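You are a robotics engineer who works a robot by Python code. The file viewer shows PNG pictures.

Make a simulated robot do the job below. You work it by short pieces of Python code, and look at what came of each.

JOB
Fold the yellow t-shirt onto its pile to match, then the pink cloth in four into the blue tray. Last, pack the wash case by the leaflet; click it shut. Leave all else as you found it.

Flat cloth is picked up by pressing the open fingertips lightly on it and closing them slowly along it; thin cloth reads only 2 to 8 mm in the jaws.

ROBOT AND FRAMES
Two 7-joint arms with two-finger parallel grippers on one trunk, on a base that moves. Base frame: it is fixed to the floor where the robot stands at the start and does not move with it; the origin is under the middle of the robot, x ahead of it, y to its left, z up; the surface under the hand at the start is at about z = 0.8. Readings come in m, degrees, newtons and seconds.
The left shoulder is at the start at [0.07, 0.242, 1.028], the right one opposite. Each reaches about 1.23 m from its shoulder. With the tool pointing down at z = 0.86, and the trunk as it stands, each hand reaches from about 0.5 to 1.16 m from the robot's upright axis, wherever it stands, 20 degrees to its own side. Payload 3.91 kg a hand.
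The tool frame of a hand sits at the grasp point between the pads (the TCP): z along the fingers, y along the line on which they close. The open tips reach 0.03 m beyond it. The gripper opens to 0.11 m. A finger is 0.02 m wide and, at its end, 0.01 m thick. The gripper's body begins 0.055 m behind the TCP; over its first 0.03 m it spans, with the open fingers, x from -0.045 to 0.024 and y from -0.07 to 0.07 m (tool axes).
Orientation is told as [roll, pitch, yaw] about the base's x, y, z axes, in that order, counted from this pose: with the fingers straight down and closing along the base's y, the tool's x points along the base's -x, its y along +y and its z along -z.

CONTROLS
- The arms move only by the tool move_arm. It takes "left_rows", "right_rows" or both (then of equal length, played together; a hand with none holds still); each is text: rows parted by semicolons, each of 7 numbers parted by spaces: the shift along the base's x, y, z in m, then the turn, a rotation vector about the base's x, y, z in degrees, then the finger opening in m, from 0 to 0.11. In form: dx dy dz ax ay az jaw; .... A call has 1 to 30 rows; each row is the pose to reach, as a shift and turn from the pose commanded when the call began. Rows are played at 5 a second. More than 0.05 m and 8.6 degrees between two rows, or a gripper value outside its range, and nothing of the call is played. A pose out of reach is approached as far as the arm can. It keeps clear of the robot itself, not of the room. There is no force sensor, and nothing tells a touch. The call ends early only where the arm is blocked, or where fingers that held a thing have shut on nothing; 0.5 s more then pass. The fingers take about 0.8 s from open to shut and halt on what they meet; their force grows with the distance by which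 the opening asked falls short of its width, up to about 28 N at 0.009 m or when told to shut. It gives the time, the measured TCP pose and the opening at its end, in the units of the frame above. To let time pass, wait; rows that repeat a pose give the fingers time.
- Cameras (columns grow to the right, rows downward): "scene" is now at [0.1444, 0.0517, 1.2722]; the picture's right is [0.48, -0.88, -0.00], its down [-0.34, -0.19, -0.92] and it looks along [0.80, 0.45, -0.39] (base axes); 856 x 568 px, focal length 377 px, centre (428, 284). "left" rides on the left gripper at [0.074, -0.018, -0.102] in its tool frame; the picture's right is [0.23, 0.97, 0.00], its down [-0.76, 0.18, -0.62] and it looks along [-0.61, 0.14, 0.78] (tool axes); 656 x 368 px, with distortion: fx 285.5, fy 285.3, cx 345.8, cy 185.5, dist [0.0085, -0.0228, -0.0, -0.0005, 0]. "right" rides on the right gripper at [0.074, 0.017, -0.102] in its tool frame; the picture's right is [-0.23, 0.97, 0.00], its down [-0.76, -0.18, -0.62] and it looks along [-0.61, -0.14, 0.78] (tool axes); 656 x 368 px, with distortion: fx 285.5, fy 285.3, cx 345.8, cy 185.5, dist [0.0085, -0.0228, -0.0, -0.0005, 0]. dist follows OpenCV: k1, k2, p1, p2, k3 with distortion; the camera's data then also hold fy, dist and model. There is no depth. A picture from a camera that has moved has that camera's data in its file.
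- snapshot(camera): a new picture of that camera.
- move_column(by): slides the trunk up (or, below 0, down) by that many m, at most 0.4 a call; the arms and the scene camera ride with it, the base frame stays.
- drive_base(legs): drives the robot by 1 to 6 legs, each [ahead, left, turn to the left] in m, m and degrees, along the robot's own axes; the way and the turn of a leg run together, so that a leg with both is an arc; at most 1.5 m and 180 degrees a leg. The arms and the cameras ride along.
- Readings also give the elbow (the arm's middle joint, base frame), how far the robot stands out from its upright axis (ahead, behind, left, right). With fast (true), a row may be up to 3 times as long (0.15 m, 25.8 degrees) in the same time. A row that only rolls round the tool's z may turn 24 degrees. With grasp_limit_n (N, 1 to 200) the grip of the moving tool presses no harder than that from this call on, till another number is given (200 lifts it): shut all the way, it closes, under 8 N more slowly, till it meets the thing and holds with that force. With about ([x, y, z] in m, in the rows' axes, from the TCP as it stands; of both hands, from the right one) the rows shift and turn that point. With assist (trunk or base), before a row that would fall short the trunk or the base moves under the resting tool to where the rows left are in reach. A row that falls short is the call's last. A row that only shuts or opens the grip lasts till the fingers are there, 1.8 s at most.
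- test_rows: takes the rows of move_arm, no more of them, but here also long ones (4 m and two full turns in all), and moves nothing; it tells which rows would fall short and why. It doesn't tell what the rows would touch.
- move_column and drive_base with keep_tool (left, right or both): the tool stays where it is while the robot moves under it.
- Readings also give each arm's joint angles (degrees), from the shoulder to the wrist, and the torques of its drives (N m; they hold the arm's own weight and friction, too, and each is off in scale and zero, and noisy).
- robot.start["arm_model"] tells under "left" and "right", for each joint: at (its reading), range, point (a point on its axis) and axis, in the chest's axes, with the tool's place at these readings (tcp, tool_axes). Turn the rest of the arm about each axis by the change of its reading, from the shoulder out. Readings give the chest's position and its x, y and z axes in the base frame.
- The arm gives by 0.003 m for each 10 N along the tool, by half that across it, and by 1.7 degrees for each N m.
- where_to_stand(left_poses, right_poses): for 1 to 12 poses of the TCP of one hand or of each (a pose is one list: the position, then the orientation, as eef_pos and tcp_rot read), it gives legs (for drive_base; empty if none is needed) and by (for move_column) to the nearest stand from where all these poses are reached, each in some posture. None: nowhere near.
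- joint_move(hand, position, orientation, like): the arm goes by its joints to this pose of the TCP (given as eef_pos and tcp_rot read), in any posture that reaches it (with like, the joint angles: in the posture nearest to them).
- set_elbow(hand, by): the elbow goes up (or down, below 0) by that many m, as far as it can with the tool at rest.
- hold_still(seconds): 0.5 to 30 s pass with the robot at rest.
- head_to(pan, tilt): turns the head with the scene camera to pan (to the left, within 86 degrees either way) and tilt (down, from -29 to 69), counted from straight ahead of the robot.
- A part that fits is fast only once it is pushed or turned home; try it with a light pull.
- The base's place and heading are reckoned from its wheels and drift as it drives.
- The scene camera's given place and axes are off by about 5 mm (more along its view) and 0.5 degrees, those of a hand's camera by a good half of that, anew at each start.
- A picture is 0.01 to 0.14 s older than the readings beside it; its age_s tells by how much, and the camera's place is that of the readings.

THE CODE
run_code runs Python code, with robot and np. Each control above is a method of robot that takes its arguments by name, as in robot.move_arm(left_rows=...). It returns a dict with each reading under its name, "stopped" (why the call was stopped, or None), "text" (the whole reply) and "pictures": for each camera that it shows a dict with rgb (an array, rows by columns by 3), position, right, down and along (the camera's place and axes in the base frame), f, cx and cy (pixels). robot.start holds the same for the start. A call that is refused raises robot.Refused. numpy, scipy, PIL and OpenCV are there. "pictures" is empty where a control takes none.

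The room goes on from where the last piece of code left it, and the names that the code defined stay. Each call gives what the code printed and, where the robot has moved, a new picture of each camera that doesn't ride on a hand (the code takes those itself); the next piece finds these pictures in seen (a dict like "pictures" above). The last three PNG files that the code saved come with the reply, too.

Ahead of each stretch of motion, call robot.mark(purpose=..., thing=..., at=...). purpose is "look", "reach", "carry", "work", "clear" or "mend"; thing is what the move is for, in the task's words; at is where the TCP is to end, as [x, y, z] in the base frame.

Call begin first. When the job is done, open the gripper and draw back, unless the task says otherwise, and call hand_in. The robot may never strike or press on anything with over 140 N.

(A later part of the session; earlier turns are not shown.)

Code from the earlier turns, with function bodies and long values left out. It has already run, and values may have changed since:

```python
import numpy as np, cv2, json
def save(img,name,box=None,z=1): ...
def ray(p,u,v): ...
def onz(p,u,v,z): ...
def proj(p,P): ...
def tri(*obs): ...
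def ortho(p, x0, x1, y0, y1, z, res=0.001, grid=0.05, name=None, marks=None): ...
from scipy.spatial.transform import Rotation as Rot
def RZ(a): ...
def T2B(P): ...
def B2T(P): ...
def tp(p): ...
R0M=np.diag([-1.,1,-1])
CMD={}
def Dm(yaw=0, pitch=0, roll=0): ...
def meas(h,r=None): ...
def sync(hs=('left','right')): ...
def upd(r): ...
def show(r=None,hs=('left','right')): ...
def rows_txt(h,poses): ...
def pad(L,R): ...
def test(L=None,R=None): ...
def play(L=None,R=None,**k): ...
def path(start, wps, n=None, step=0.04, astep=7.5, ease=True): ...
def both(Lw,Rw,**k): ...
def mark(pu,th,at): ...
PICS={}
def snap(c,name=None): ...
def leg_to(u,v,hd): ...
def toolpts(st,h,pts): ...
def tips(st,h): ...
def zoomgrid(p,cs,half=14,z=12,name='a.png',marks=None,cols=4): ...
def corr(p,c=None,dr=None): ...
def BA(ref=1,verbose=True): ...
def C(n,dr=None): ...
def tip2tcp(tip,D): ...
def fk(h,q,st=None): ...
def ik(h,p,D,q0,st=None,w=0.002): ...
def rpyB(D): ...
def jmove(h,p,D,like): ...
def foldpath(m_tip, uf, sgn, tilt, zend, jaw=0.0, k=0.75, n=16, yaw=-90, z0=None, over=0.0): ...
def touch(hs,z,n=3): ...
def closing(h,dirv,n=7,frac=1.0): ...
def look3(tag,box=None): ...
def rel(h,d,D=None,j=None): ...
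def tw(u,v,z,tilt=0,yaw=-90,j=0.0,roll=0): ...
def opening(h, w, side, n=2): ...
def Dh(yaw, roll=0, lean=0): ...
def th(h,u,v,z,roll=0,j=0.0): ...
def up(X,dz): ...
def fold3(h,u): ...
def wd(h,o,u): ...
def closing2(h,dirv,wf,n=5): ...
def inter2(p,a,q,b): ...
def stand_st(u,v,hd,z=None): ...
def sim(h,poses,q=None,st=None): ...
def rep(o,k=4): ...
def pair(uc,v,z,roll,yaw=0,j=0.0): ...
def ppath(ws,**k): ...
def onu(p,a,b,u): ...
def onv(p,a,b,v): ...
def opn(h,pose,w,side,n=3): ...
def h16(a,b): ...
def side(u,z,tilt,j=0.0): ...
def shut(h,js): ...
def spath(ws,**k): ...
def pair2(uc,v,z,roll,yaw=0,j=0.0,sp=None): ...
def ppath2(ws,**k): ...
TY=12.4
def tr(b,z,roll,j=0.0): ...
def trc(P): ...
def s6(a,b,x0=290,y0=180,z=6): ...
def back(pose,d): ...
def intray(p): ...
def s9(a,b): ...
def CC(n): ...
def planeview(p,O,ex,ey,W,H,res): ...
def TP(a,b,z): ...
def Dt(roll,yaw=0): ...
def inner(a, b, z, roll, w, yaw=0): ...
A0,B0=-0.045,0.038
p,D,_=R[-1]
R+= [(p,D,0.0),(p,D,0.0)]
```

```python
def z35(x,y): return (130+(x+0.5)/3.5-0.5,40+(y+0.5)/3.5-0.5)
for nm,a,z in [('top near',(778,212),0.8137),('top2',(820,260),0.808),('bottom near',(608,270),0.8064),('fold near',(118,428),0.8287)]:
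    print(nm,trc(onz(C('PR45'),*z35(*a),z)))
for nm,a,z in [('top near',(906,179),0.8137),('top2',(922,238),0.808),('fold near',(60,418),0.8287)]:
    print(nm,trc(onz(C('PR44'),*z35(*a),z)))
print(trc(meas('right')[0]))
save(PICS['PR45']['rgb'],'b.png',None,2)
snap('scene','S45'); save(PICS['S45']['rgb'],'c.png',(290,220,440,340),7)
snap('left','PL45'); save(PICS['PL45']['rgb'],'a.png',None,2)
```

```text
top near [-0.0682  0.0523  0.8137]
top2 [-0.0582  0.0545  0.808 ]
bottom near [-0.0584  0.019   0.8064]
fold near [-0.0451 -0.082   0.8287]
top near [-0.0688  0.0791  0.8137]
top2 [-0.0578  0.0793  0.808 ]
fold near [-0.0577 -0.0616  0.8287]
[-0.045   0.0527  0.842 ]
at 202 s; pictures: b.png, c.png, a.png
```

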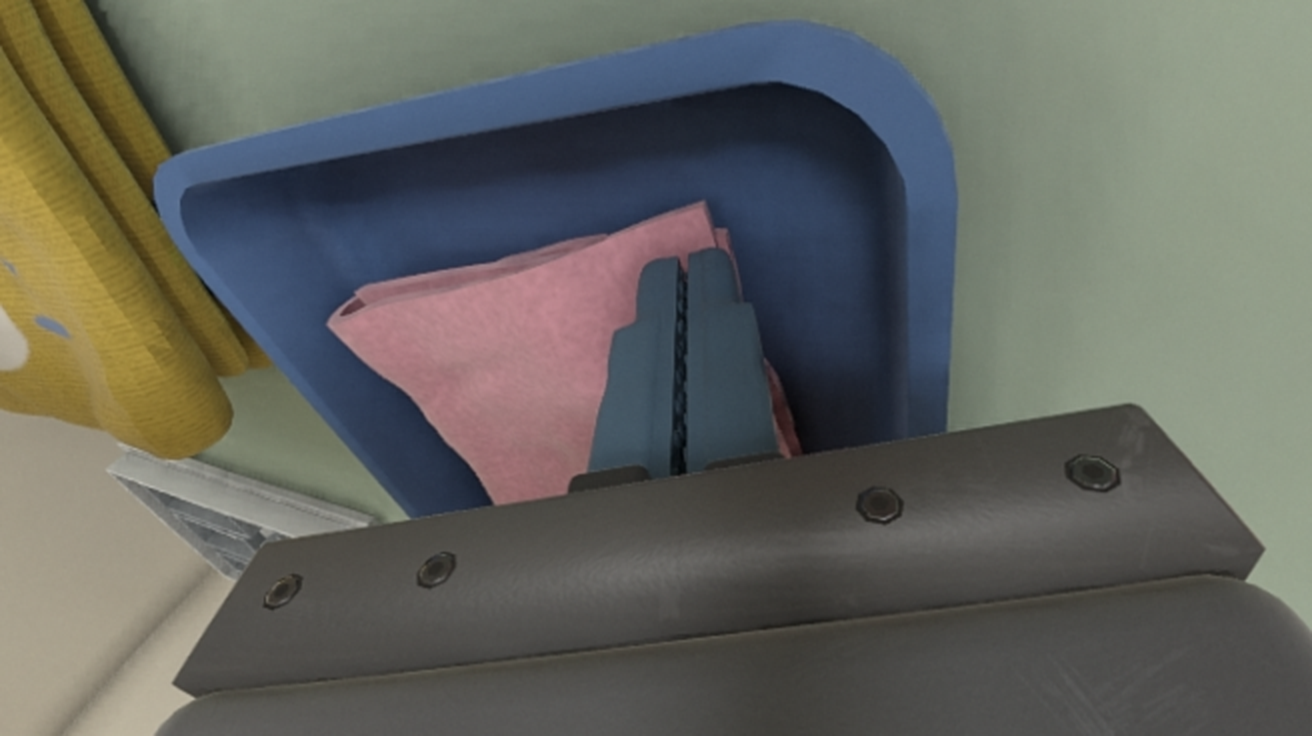

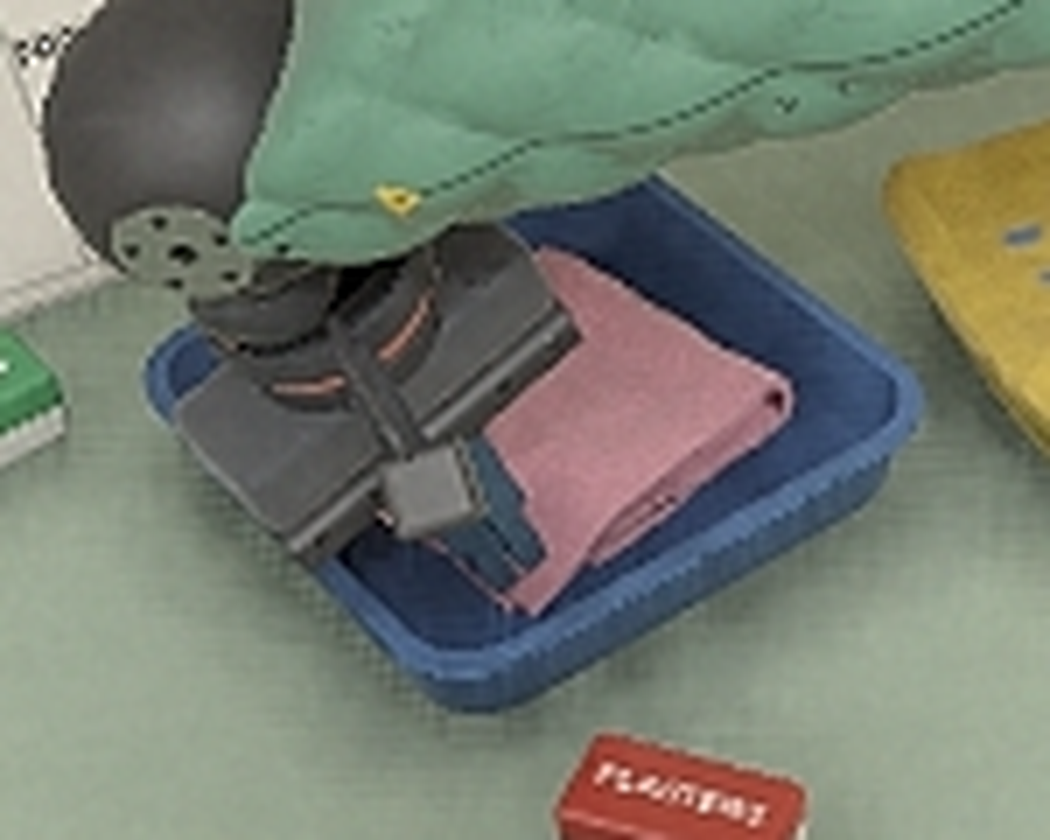

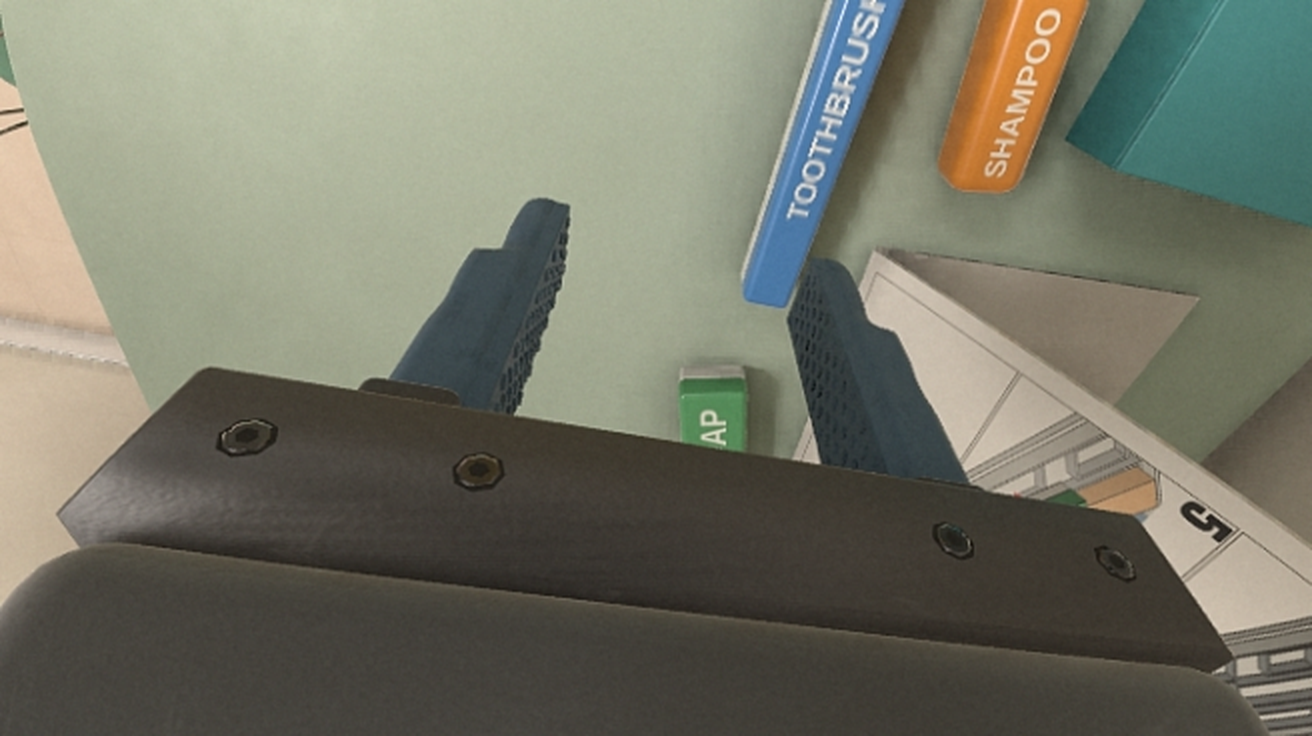

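```python
def z7(x,y): return (290+(x+0.5)/7-0.5,220+(y+0.5)/7-0.5)
for nm,a,b in [('top near',(778,212),(535,612)),('top2',(820,260),(505,606)),('bottom near',(608,270),(588,563)),('loop hole',(160,398),(772,402)),('fold outer',(118,428),(790,388))]:
    X=tri((C('PR45'),*z35(*a)),(C('S45'),*z7(*b))); print(nm,trc(X[0]),X[1])
from PIL import Image, ImageDraw
def overlay(name,pts,box=None,z=2,out='a.png',cam=None):
    p=cam or C(name); im=Image.fromarray(PICS[name]['rgb'])
    if box is None: box=(0,0,im.width,im.height)
    im=im.crop(box); im=im.resize((int(im.width*z),int(im.height*z)),Image.BICUBIC); d=ImageDraw.Draw(im)
    for P in pts:
        q=np.array(proj(p,np.array(P,float))).ravel(); x=(q[0]+0.5-box[0])*z; y=(q[1]+0.5-box[1])*z
        d.ellipse([x-2,y-2,x+2,y+2],fill=(255,0,0))
    im.save(out)
pts=[]
for s,z in [(0.105,0.837),(0.097,0.837),(0.08,0.803)]:
    for t in np.linspace(-0.07,0.07,8):
        pts+=[TP(t,s,z),TP(t,-s,z),TP(s,t,z),TP(-s,t,z)]
overlay('PR45',pts)
overlay('S45',pts,(290,220,440,340),7,'b.png')
save(PICS['PL42']['rgb'],'c.png',(140,0,460,230),3.5)
```

```text
top near [-0.0654  0.0484  0.807 ] [0.0011, 0.0011]
top2 [-0.0593  0.055   0.8102] [0.0003, 0.0003]
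bottom near [-0.0604  0.0218  0.8103] [0.0002, 0.0002]
loop hole [-0.0522 -0.0641  0.8287] [0.0006, 0.0006]
fold outer [-0.0505 -0.0727  0.8318] [0.0027, 0.0027]
at 202 s; pictures: a.png, b.png, c.png
```

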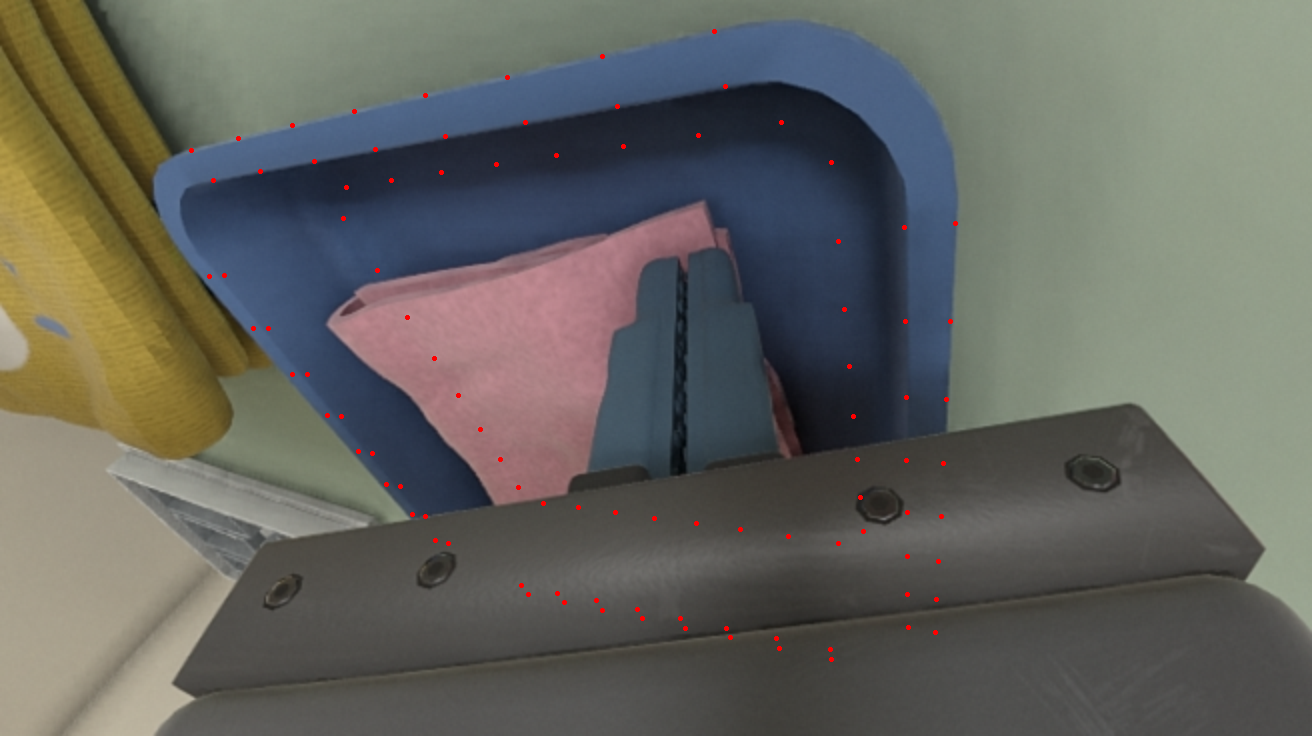

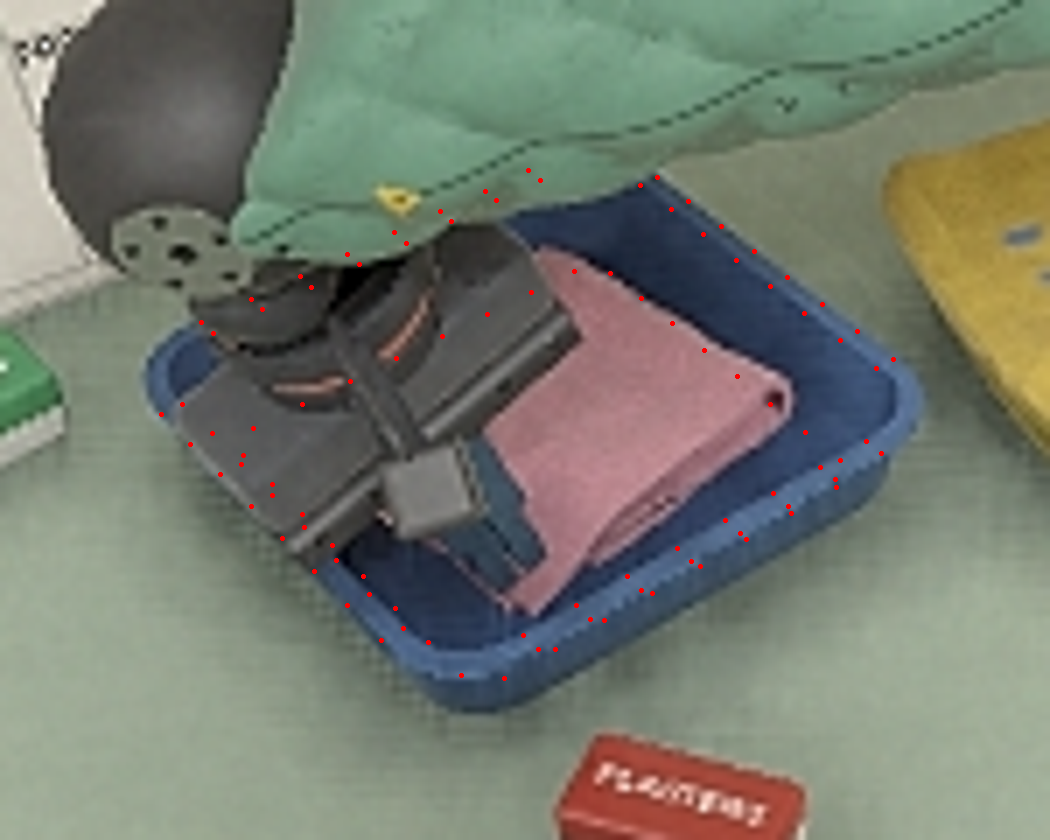

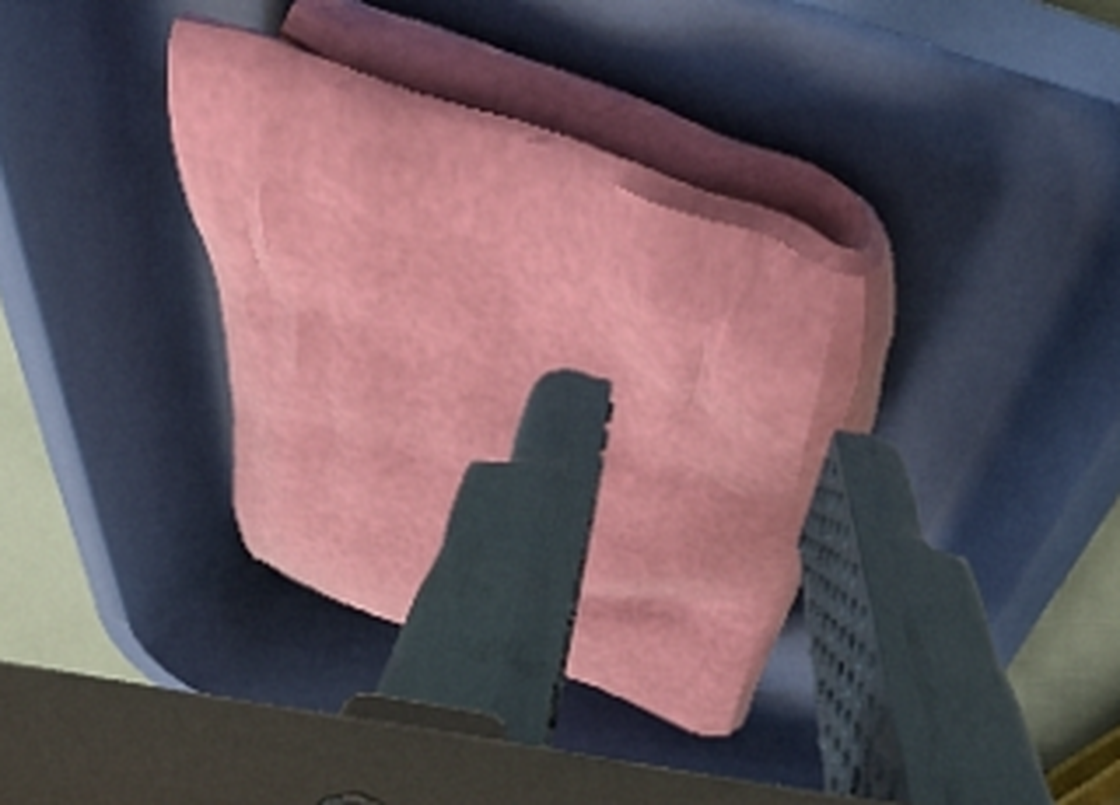

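```python
def Da(yaw,roll=0): # yaw relative to tray, roll: top toward +b
    return Rot.from_euler('z',TY,degrees=True)*Rot.from_euler('x',-roll,degrees=True)*Rot.from_euler('z',yaw,degrees=True)
def farp(a,b,z,w,yaw=-78,roll=0,j=None):
    D=Da(yaw,roll); M=D.as_matrix()@R0M
    tip=TP(a,b,z)-M[:,1]*w/2
    return (tip-0.03*M[:,2],D,w if j is None else j)
R=path(CMD['right'],[inner(A0,B0+0.002,0.834,13,0.016,yaw=-12),farp(-0.018,0.049,0.836,0.036)])
print(len(R)); rep(sim('right',R))
if test(None,R):
    mark('mend','pink cloth: pinch the overhanging corner',R[-1][0])
    play(None,R)
show(hs=('right',))
snap('right','PR46'); save(PICS['PR46']['rgb'],'a.png',None,2)
snap('scene','S46'); save(PICS['S46']['rgb'],'c.png',(290,220,440,340),7)
```

```text
14
   [  91.    8. -113.   88. -100.   80. -133.] 0.0 [ 0.454 -0.311  1.227]
   [  90.   10. -109.   86.  -95.   80. -117.] 0.0 [ 0.447 -0.323  1.216]
   [  88.   11. -106.   85.  -92.   78.  -90.] 0.0 [ 0.437 -0.337  1.201]
   [  87.   13. -104.   86.  -92.   76.  -71.] 0.0 [ 0.427 -0.351  1.192]
   [  87.   14. -104.   86.  -92.   75.  -67.] 0.0 [ 0.425 -0.354  1.19 ]
test: every row is in reach
t 205.1 stopped None base [-0.0015, 0.2162, -18.1] chest [0.0103, 0.2156, 1.2274]
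right p [ 0.787  -0.0264  0.8651] err mm [ 0.1  0.1 -0.9] rpy [  0.3   0.  -66.1] dang 0.6 jaw 0.035
   q [87.2, 13.8, -104.0, 86.6, -92.6, 74.6, -66.5] tq [53.01, 0.55, 18.37, 1.42, 0.13, -0.13, -0.12] elbow [ 0.42  -0.355  1.193]
at 205 s; pictures: scene, a.png, c.png
```

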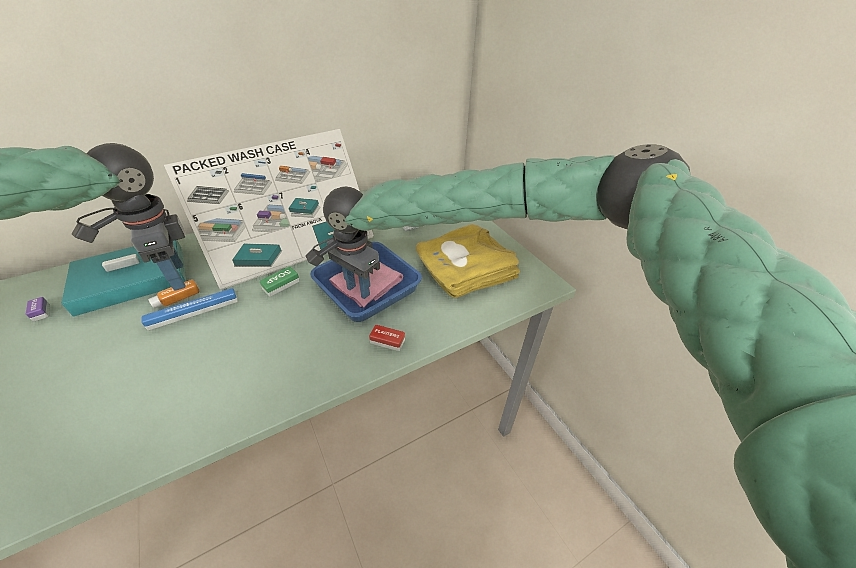

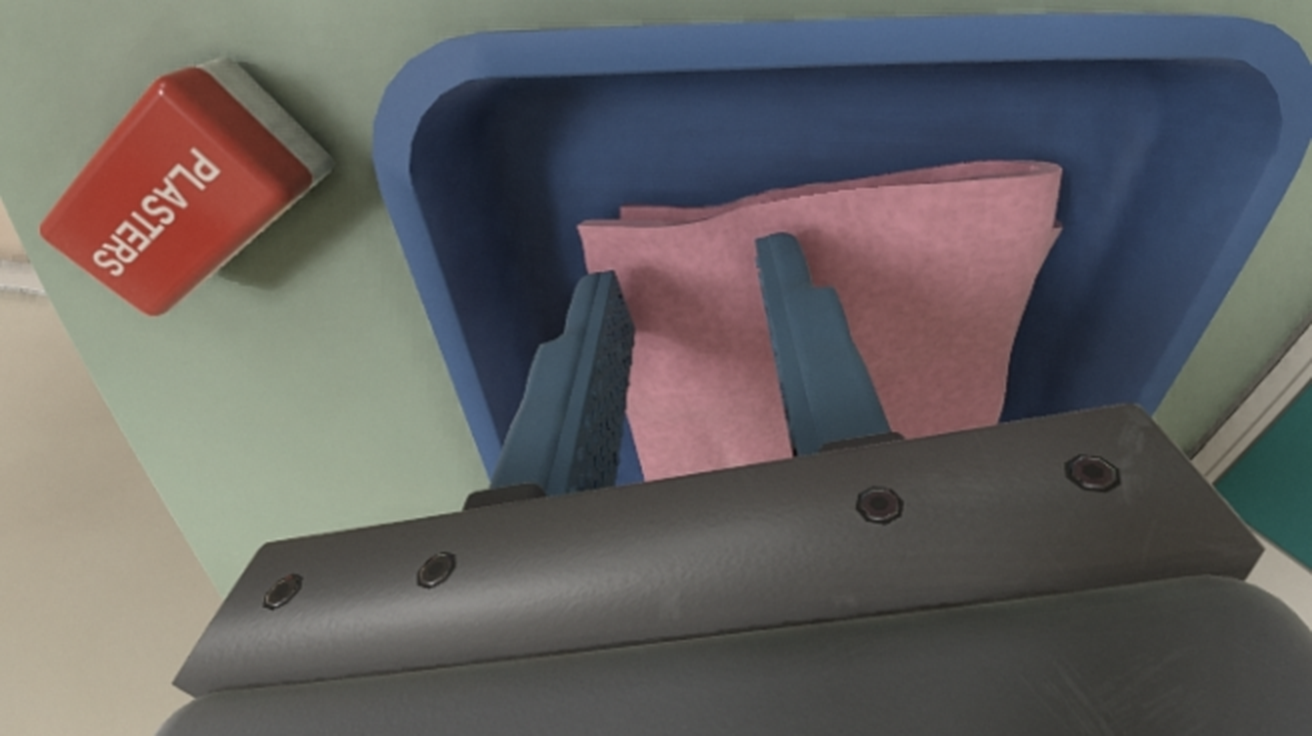

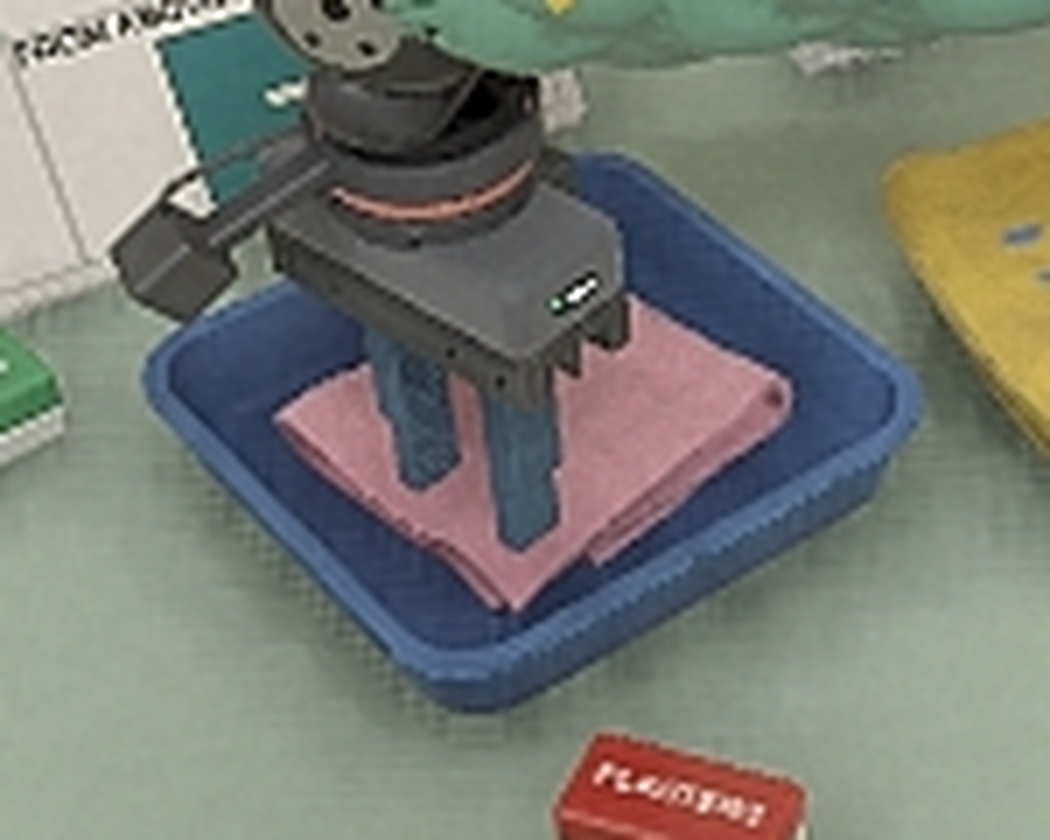

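```python
def z2(x,y): return ((x+0.5)/2-0.5,(y+0.5)/2-0.5)
for nm,a,b in [('top near',(580,226),(516,611)),('top2',(621,207),(503,607)),('top far',(1060,167),(275,416))]:
    X=tri((C('PR46'),*z2(*a)),(C('S46'),*z7(*b))); print(nm,trc(X[0]),X[1])
X=tri((C('PR46'),*z2(621,207)),(C('PR45'),*z35(820,260))); print('top2',trc(X[0]),X[1])
for a in [(1062,228)]:
    print('bottom far?',trc(onz(C('PR46'),*z2(*a),0.81)))
for a in [(580,226),(700,222),(750,204),(830,188),(950,180)]:
    print(a,trc(onz(C('PR46'),*z2(*a),0.814)))
pts=[]
def tipbox(pose):
    p,D,w=pose; M=D.as_matrix()@R0M; out=[]
    for s in (1,-1):
        for x in (-0.01,0.01):
            for y in (0,0.01): out.append(p+M@np.array([x,s*(w/2+y),0.03]))
    return out
pts=tipbox(farp(-0.016,0.046,0.811,0.035))
overlay('PR46',pts,(250,50,560,250),4,'a.png')
```

```text
top near [-0.0659  0.0536  0.8128] [0.0005, 0.0005]
top2 [-0.0549  0.0538  0.8046] [0.0011, 0.0011]
top far [0.061  0.0685 0.8208] [0.0, 0.0]
top2 [-0.0552  0.0529  0.8015] [0.0008, 0.0008]
bottom far? [0.0751 0.0466 0.81  ]
(580, 226) [-0.0657  0.0535  0.814 ]
(700, 222) [-0.0316  0.0536  0.814 ]
(750, 204) [-0.0176  0.0584  0.814 ]
(830, 188) [0.0041 0.0623 0.814 ]
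(950, 180) [0.0365 0.0634 0.814 ]
at 205 s; pictures: a.png
```

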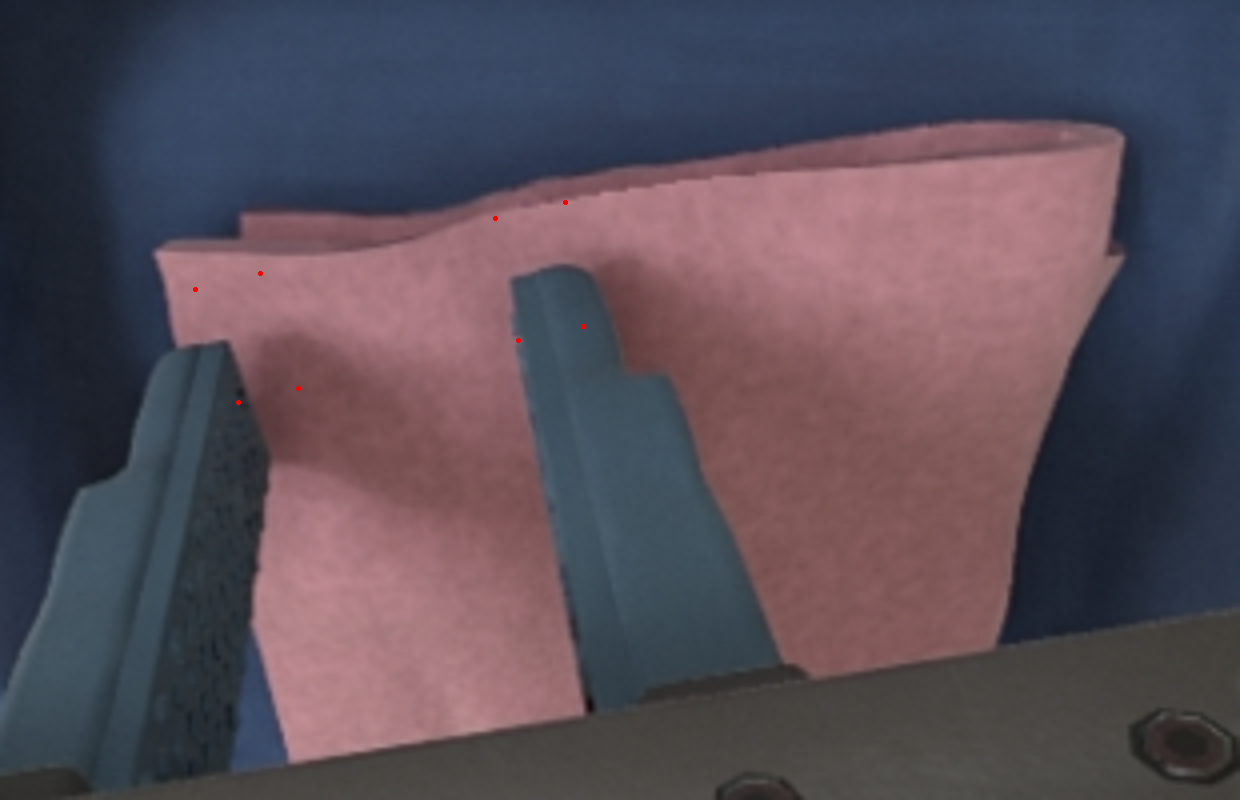

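```python
FA,FB,FYAW=-0.007,0.050,-80
R=path(CMD['right'],[farp(FA,FB,0.822,0.035,FYAW),farp(FA,FB,0.8085,0.035,FYAW)],n=5)
if test(None,R): play(None,R)
show(hs=('right',))
snap('right','PR47'); save(PICS['PR47']['rgb'],'a.png',(200,50,600,280),3)
```

```text
test: every row is in reach
t 206.6 stopped None base [-0.0015, 0.2162, -18.1] chest [0.0086, 0.2157, 1.2276]
right p [ 0.798  -0.0228  0.8431] err mm [ 0.3 -0.4  4.6] rpy [  0.3  -0.1 -67.9] dang 0.4 jaw 0.035
   q [85.6, 12.3, -104.4, 83.6, -93.3, 73.7, -65.8] tq [44.4, 2.0, 8.18, 0.83, 0.2, -0.48, -0.14] elbow [ 0.427 -0.343  1.178]
at 207 s; pictures: scene, a.png
```

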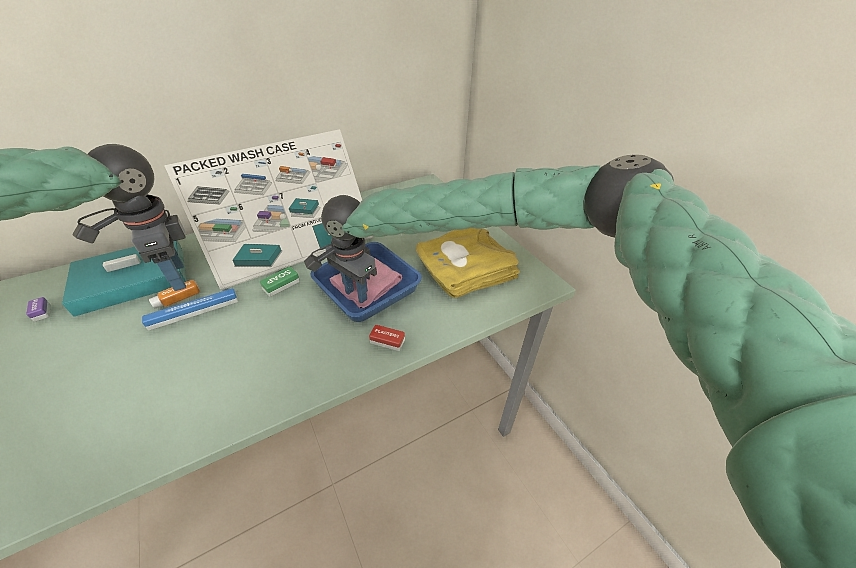

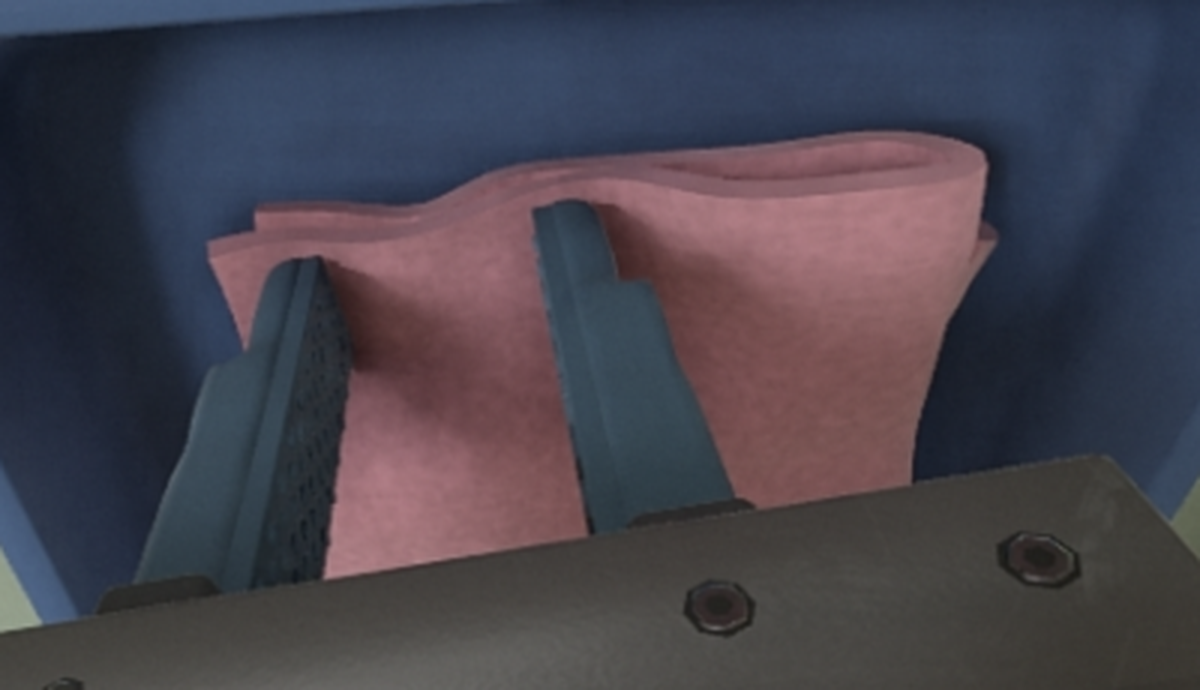

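```python
def z3(x,y): return (200+(x+0.5)/3-0.5,50+(y+0.5)/3-0.5)
for z in (0.806,0.809,0.812,0.815):
    print(z,trc(onz(C('PR47'),*z3(208,245),z)),trc(onz(C('PR47'),*z3(256,207),z-0.006)))
snap('scene','S47'); save(PICS['S47']['rgb'],'c.png',(290,220,440,340),7)
save(PICS['PR47']['rgb'],'a.png',(255,85,445,185),6.5)
```

```text
0.806 [-0.0639  0.052   0.806 ] [-0.0553  0.056   0.8   ]
0.809 [-0.0629  0.0535  0.809 ] [-0.0546  0.0573  0.803 ]
0.812 [-0.0619  0.055   0.812 ] [-0.0539  0.0587  0.806 ]
0.815 [-0.061   0.0565  0.815 ] [-0.0531  0.06    0.809 ]
at 207 s; pictures: c.png, a.png
```

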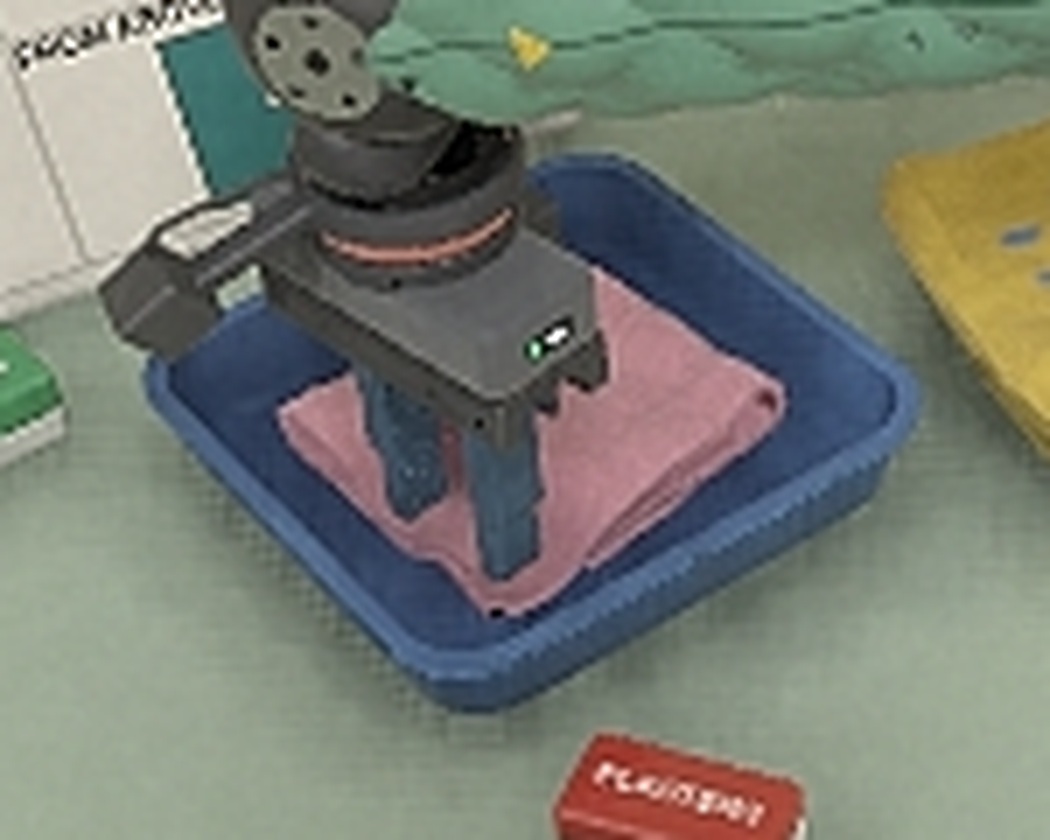

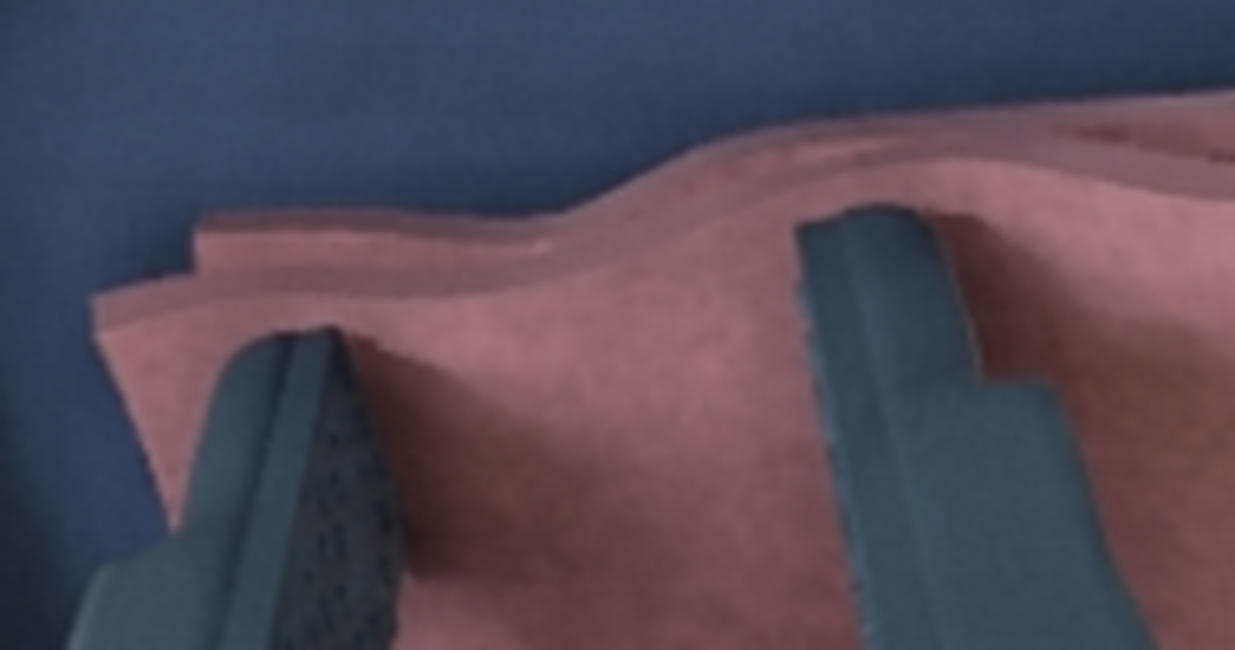

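```python
def farq(a,b,z,w,yaw=-80,roll=0,tilt=0,j=None):
    # tilt>0: top toward -a (near finger lower)
    D=Da(yaw,roll)*Rot.from_euler('x',tilt,degrees=True); M=D.as_matrix()@R0M
    tip=TP(a,b,z)-M[:,1]*w/2
    return (tip-0.03*M[:,2],D,w if j is None else j)
print([trc(x).round(4) for x in tipbox(farq(FA,FB,0.8105,0.035,tilt=1.5))])
R=[farq(FA,FB,0.8105,0.035,tilt=1.5),farq(FA,FB,0.8105,0.030,tilt=1.7),farq(FA,FB,0.8105,0.025,tilt=2.0)]
if test(None,R): play(None,R)
show(hs=('right',))
snap('right','PR48'); save(PICS['PR48']['rgb'],'a.png',(200,50,600,280),3)
```

```text
[array([-0.0053,  0.0402,  0.8105]), array([0.0046, 0.0419, 0.8108]), array([-0.0087,  0.0598,  0.8105]), array([0.0011, 0.0616, 0.8108]), array([-0.0397,  0.0341,  0.8096]), array([-0.0496,  0.0323,  0.8093]), array([-0.0432,  0.0538,  0.8096]), array([-0.053 ,  0.052 ,  0.8093])]
test: every row is in reach
t 207.6 stopped None base [-0.0015, 0.2162, -18.1] chest [0.009, 0.2156, 1.2274]
right p [ 0.8016 -0.0211  0.8435] err mm [ 0.3 -0.2  3.5] rpy [  2.1   0.1 -68. ] dang 0.4 jaw 0.0262
   q [85.4, 12.6, -104.1, 84.0, -94.2, 72.2, -65.5] tq [46.73, 2.21, 12.1, 2.1, -0.1, -0.17, -0.02] elbow [ 0.426 -0.344  1.177]
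at 208 s; pictures: scene, a.png
```

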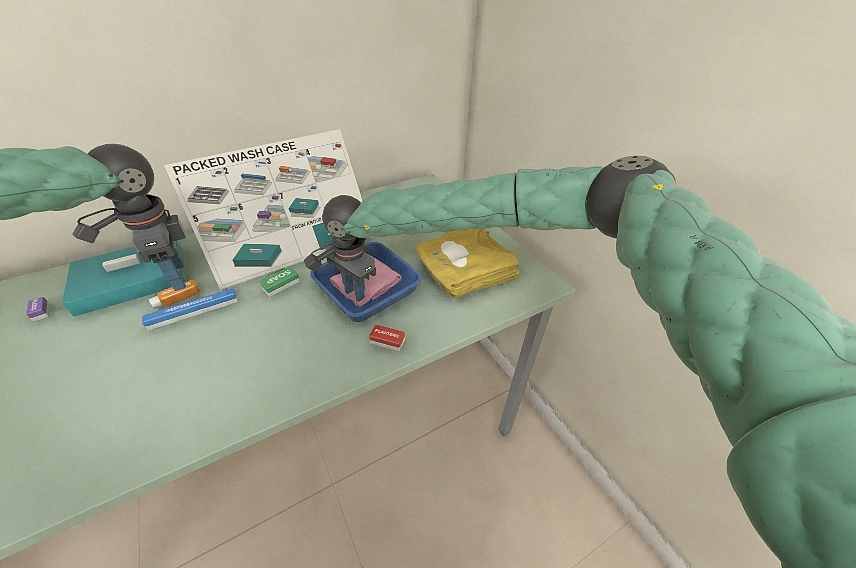

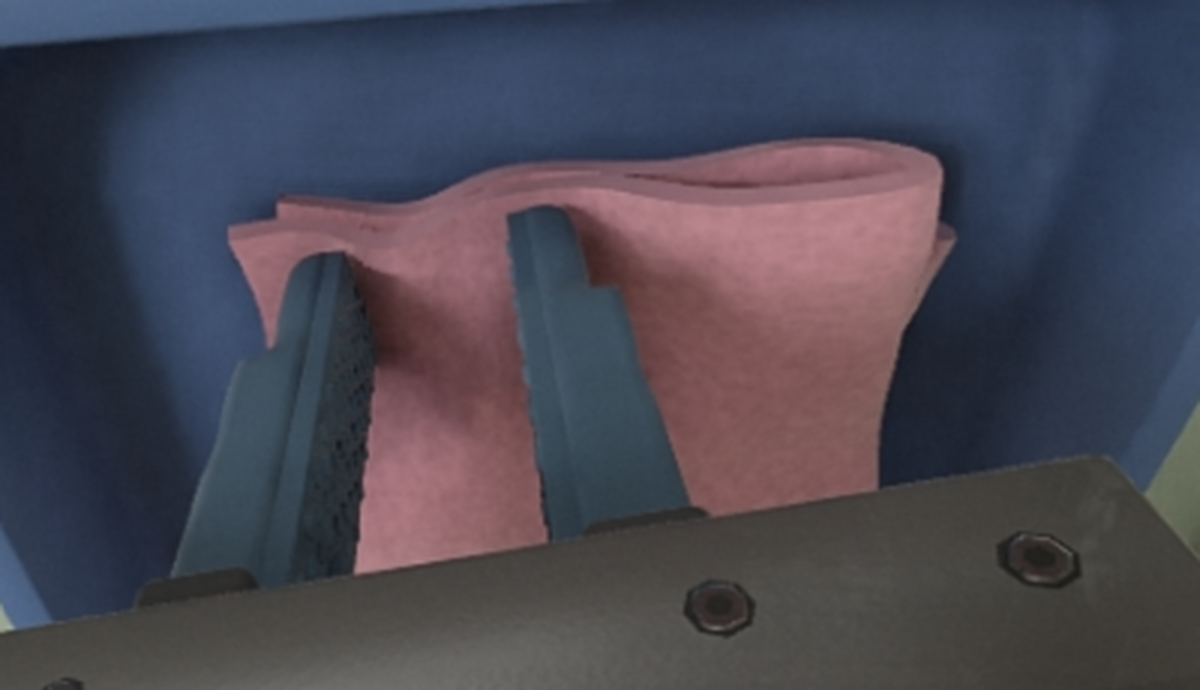

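```python
R=[farq(FA,FB,0.8112,0.020,tilt=2.0),farq(FA,FB,0.8118,0.015,tilt=2.0),farq(FA,FB,0.8122,0.011,tilt=2.0,j=0.0)]
R+=[R[-1]]*2
if test(None,R): play(None,R)
show(hs=('right',))
snap('right','PR49'); save(PICS['PR49']['rgb'],'a.png',(200,50,600,280),3)
snap('scene','S49'); save(PICS['S49']['rgb'],'c.png',(290,220,440,340),7)
```

```text
test: every row is in reach
t 208.8 stopped None base [-0.0015, 0.2162, -18.1] chest [0.0094, 0.2156, 1.2274]
right p [ 0.8082 -0.0185  0.8442] err mm [ 0.4 -0.3  2.2] rpy [  2.1   0.  -68. ] dang 0.4 jaw 0.0042
   q [85.4, 11.9, -104.0, 82.9, -94.1, 72.4, -65.8] tq [48.28, 0.79, 12.35, 0.13, -0.29, -0.55, 0.18] elbow [ 0.43  -0.339  1.176]
at 209 s; pictures: scene, a.png, c.png
```

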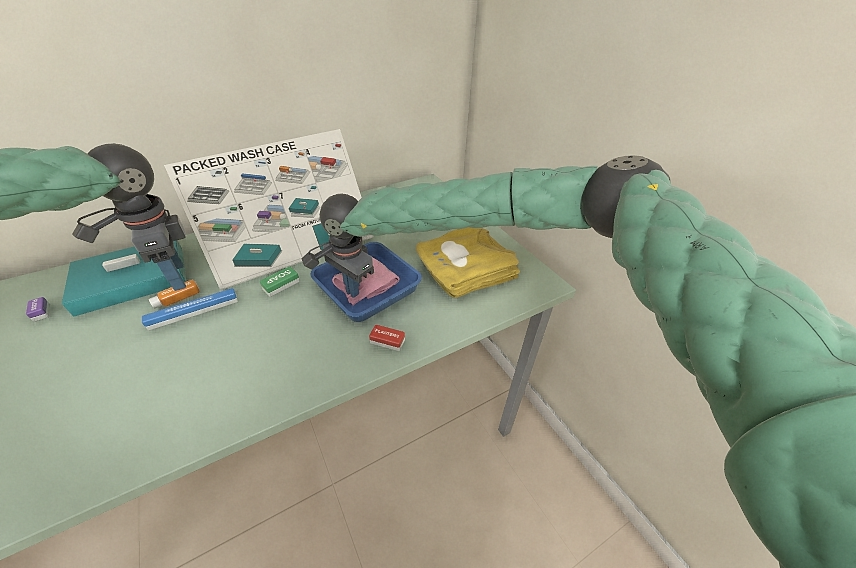

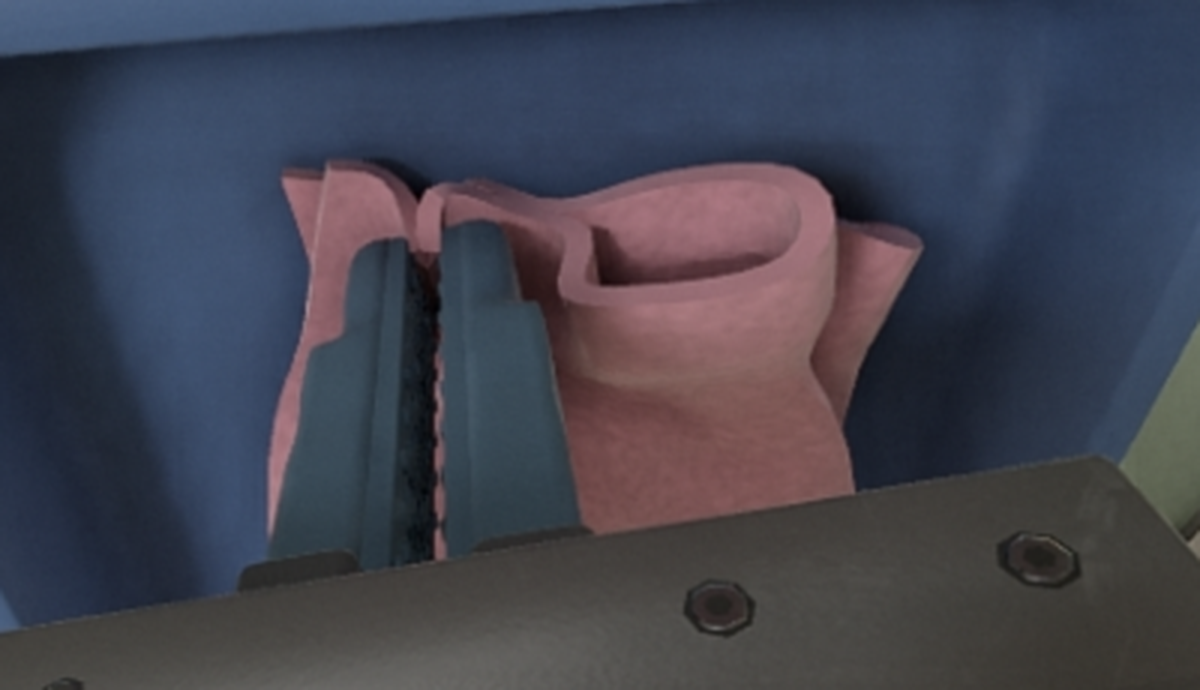

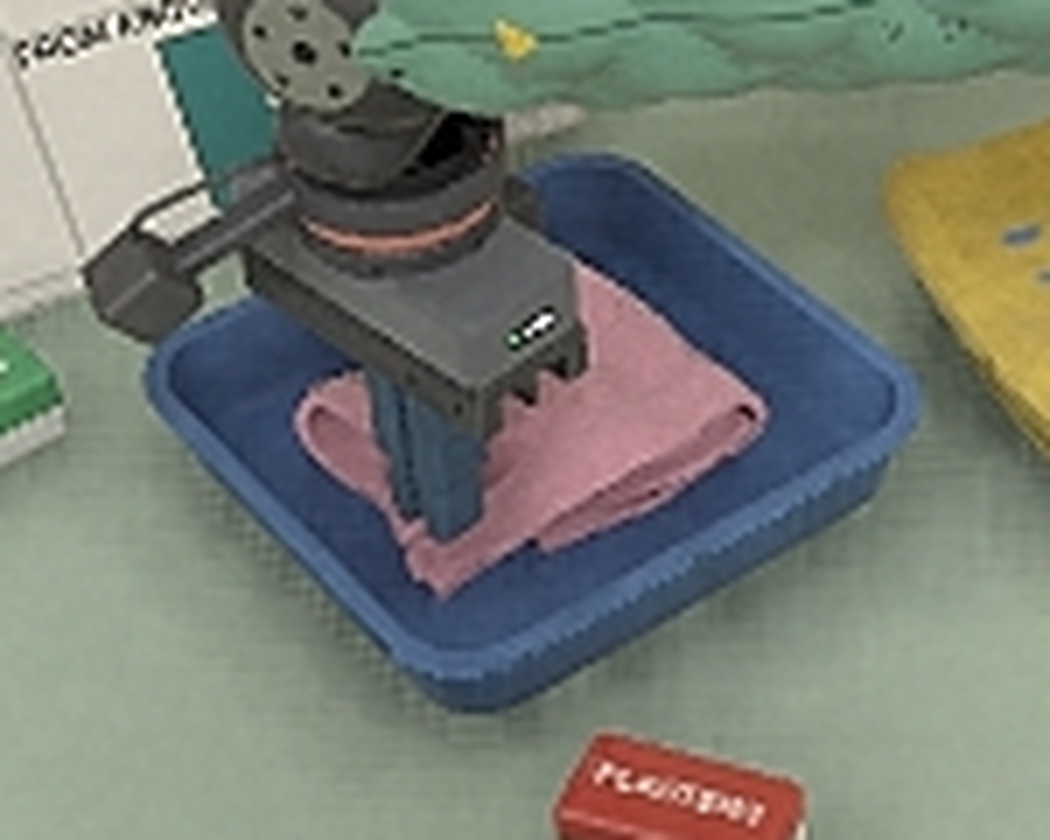

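```python
save(PICS['PR49']['rgb'],'a.png',(280,90,430,180),8)
save(PICS['S49']['rgb'],'c.png',(325,255,410,312),14)
for nm,a,b in [('top near',(328,162),(443,597)),('fold near',None,None)]:
    if a: 
        X=tri((C('PR49'),*z3(*a)),(C('S49'),*z7(*b))); print(nm,trc(X[0]),X[1])
print(trc(onz(C('PR49'),*z3(283,170),0.807)), trc(onz(C('PR49'),*z3(328,162),0.812)),trc(onz(C('PR49'),*z3(922,243),0.815)))
for nm,b,z in [('bottom near',(545,550),0.808),('fold near',(765,410),0.828),('corner',(443,597),0.81)]:
    print(nm,trc(onz(C('S49'),*z7(*b),z)))
for nm,b,z in [('bottom near',(598,563),0.808),('fold near',(790,395),0.828),('corner',(516,611),0.81)]:
    print('before',nm,trc(onz(C('S46'),*z7(*b),z)))
```

```text
top near [-0.0296  0.0624  0.7954] [0.0012, 0.0012]
[-0.0359  0.0674  0.807 ] [-0.0275  0.0702  0.812 ] [0.0735 0.0488 0.815 ]
bottom near [-0.0443  0.0281  0.808 ]
fold near [-0.0544 -0.0601  0.828 ]
corner [-0.0425  0.0676  0.81  ]
before bottom near [-0.0611  0.0181  0.808 ]
before fold near [-0.0539 -0.0715  0.828 ]
before corner [-0.0637  0.0529  0.81  ]
at 209 s; pictures: a.png, c.png
```

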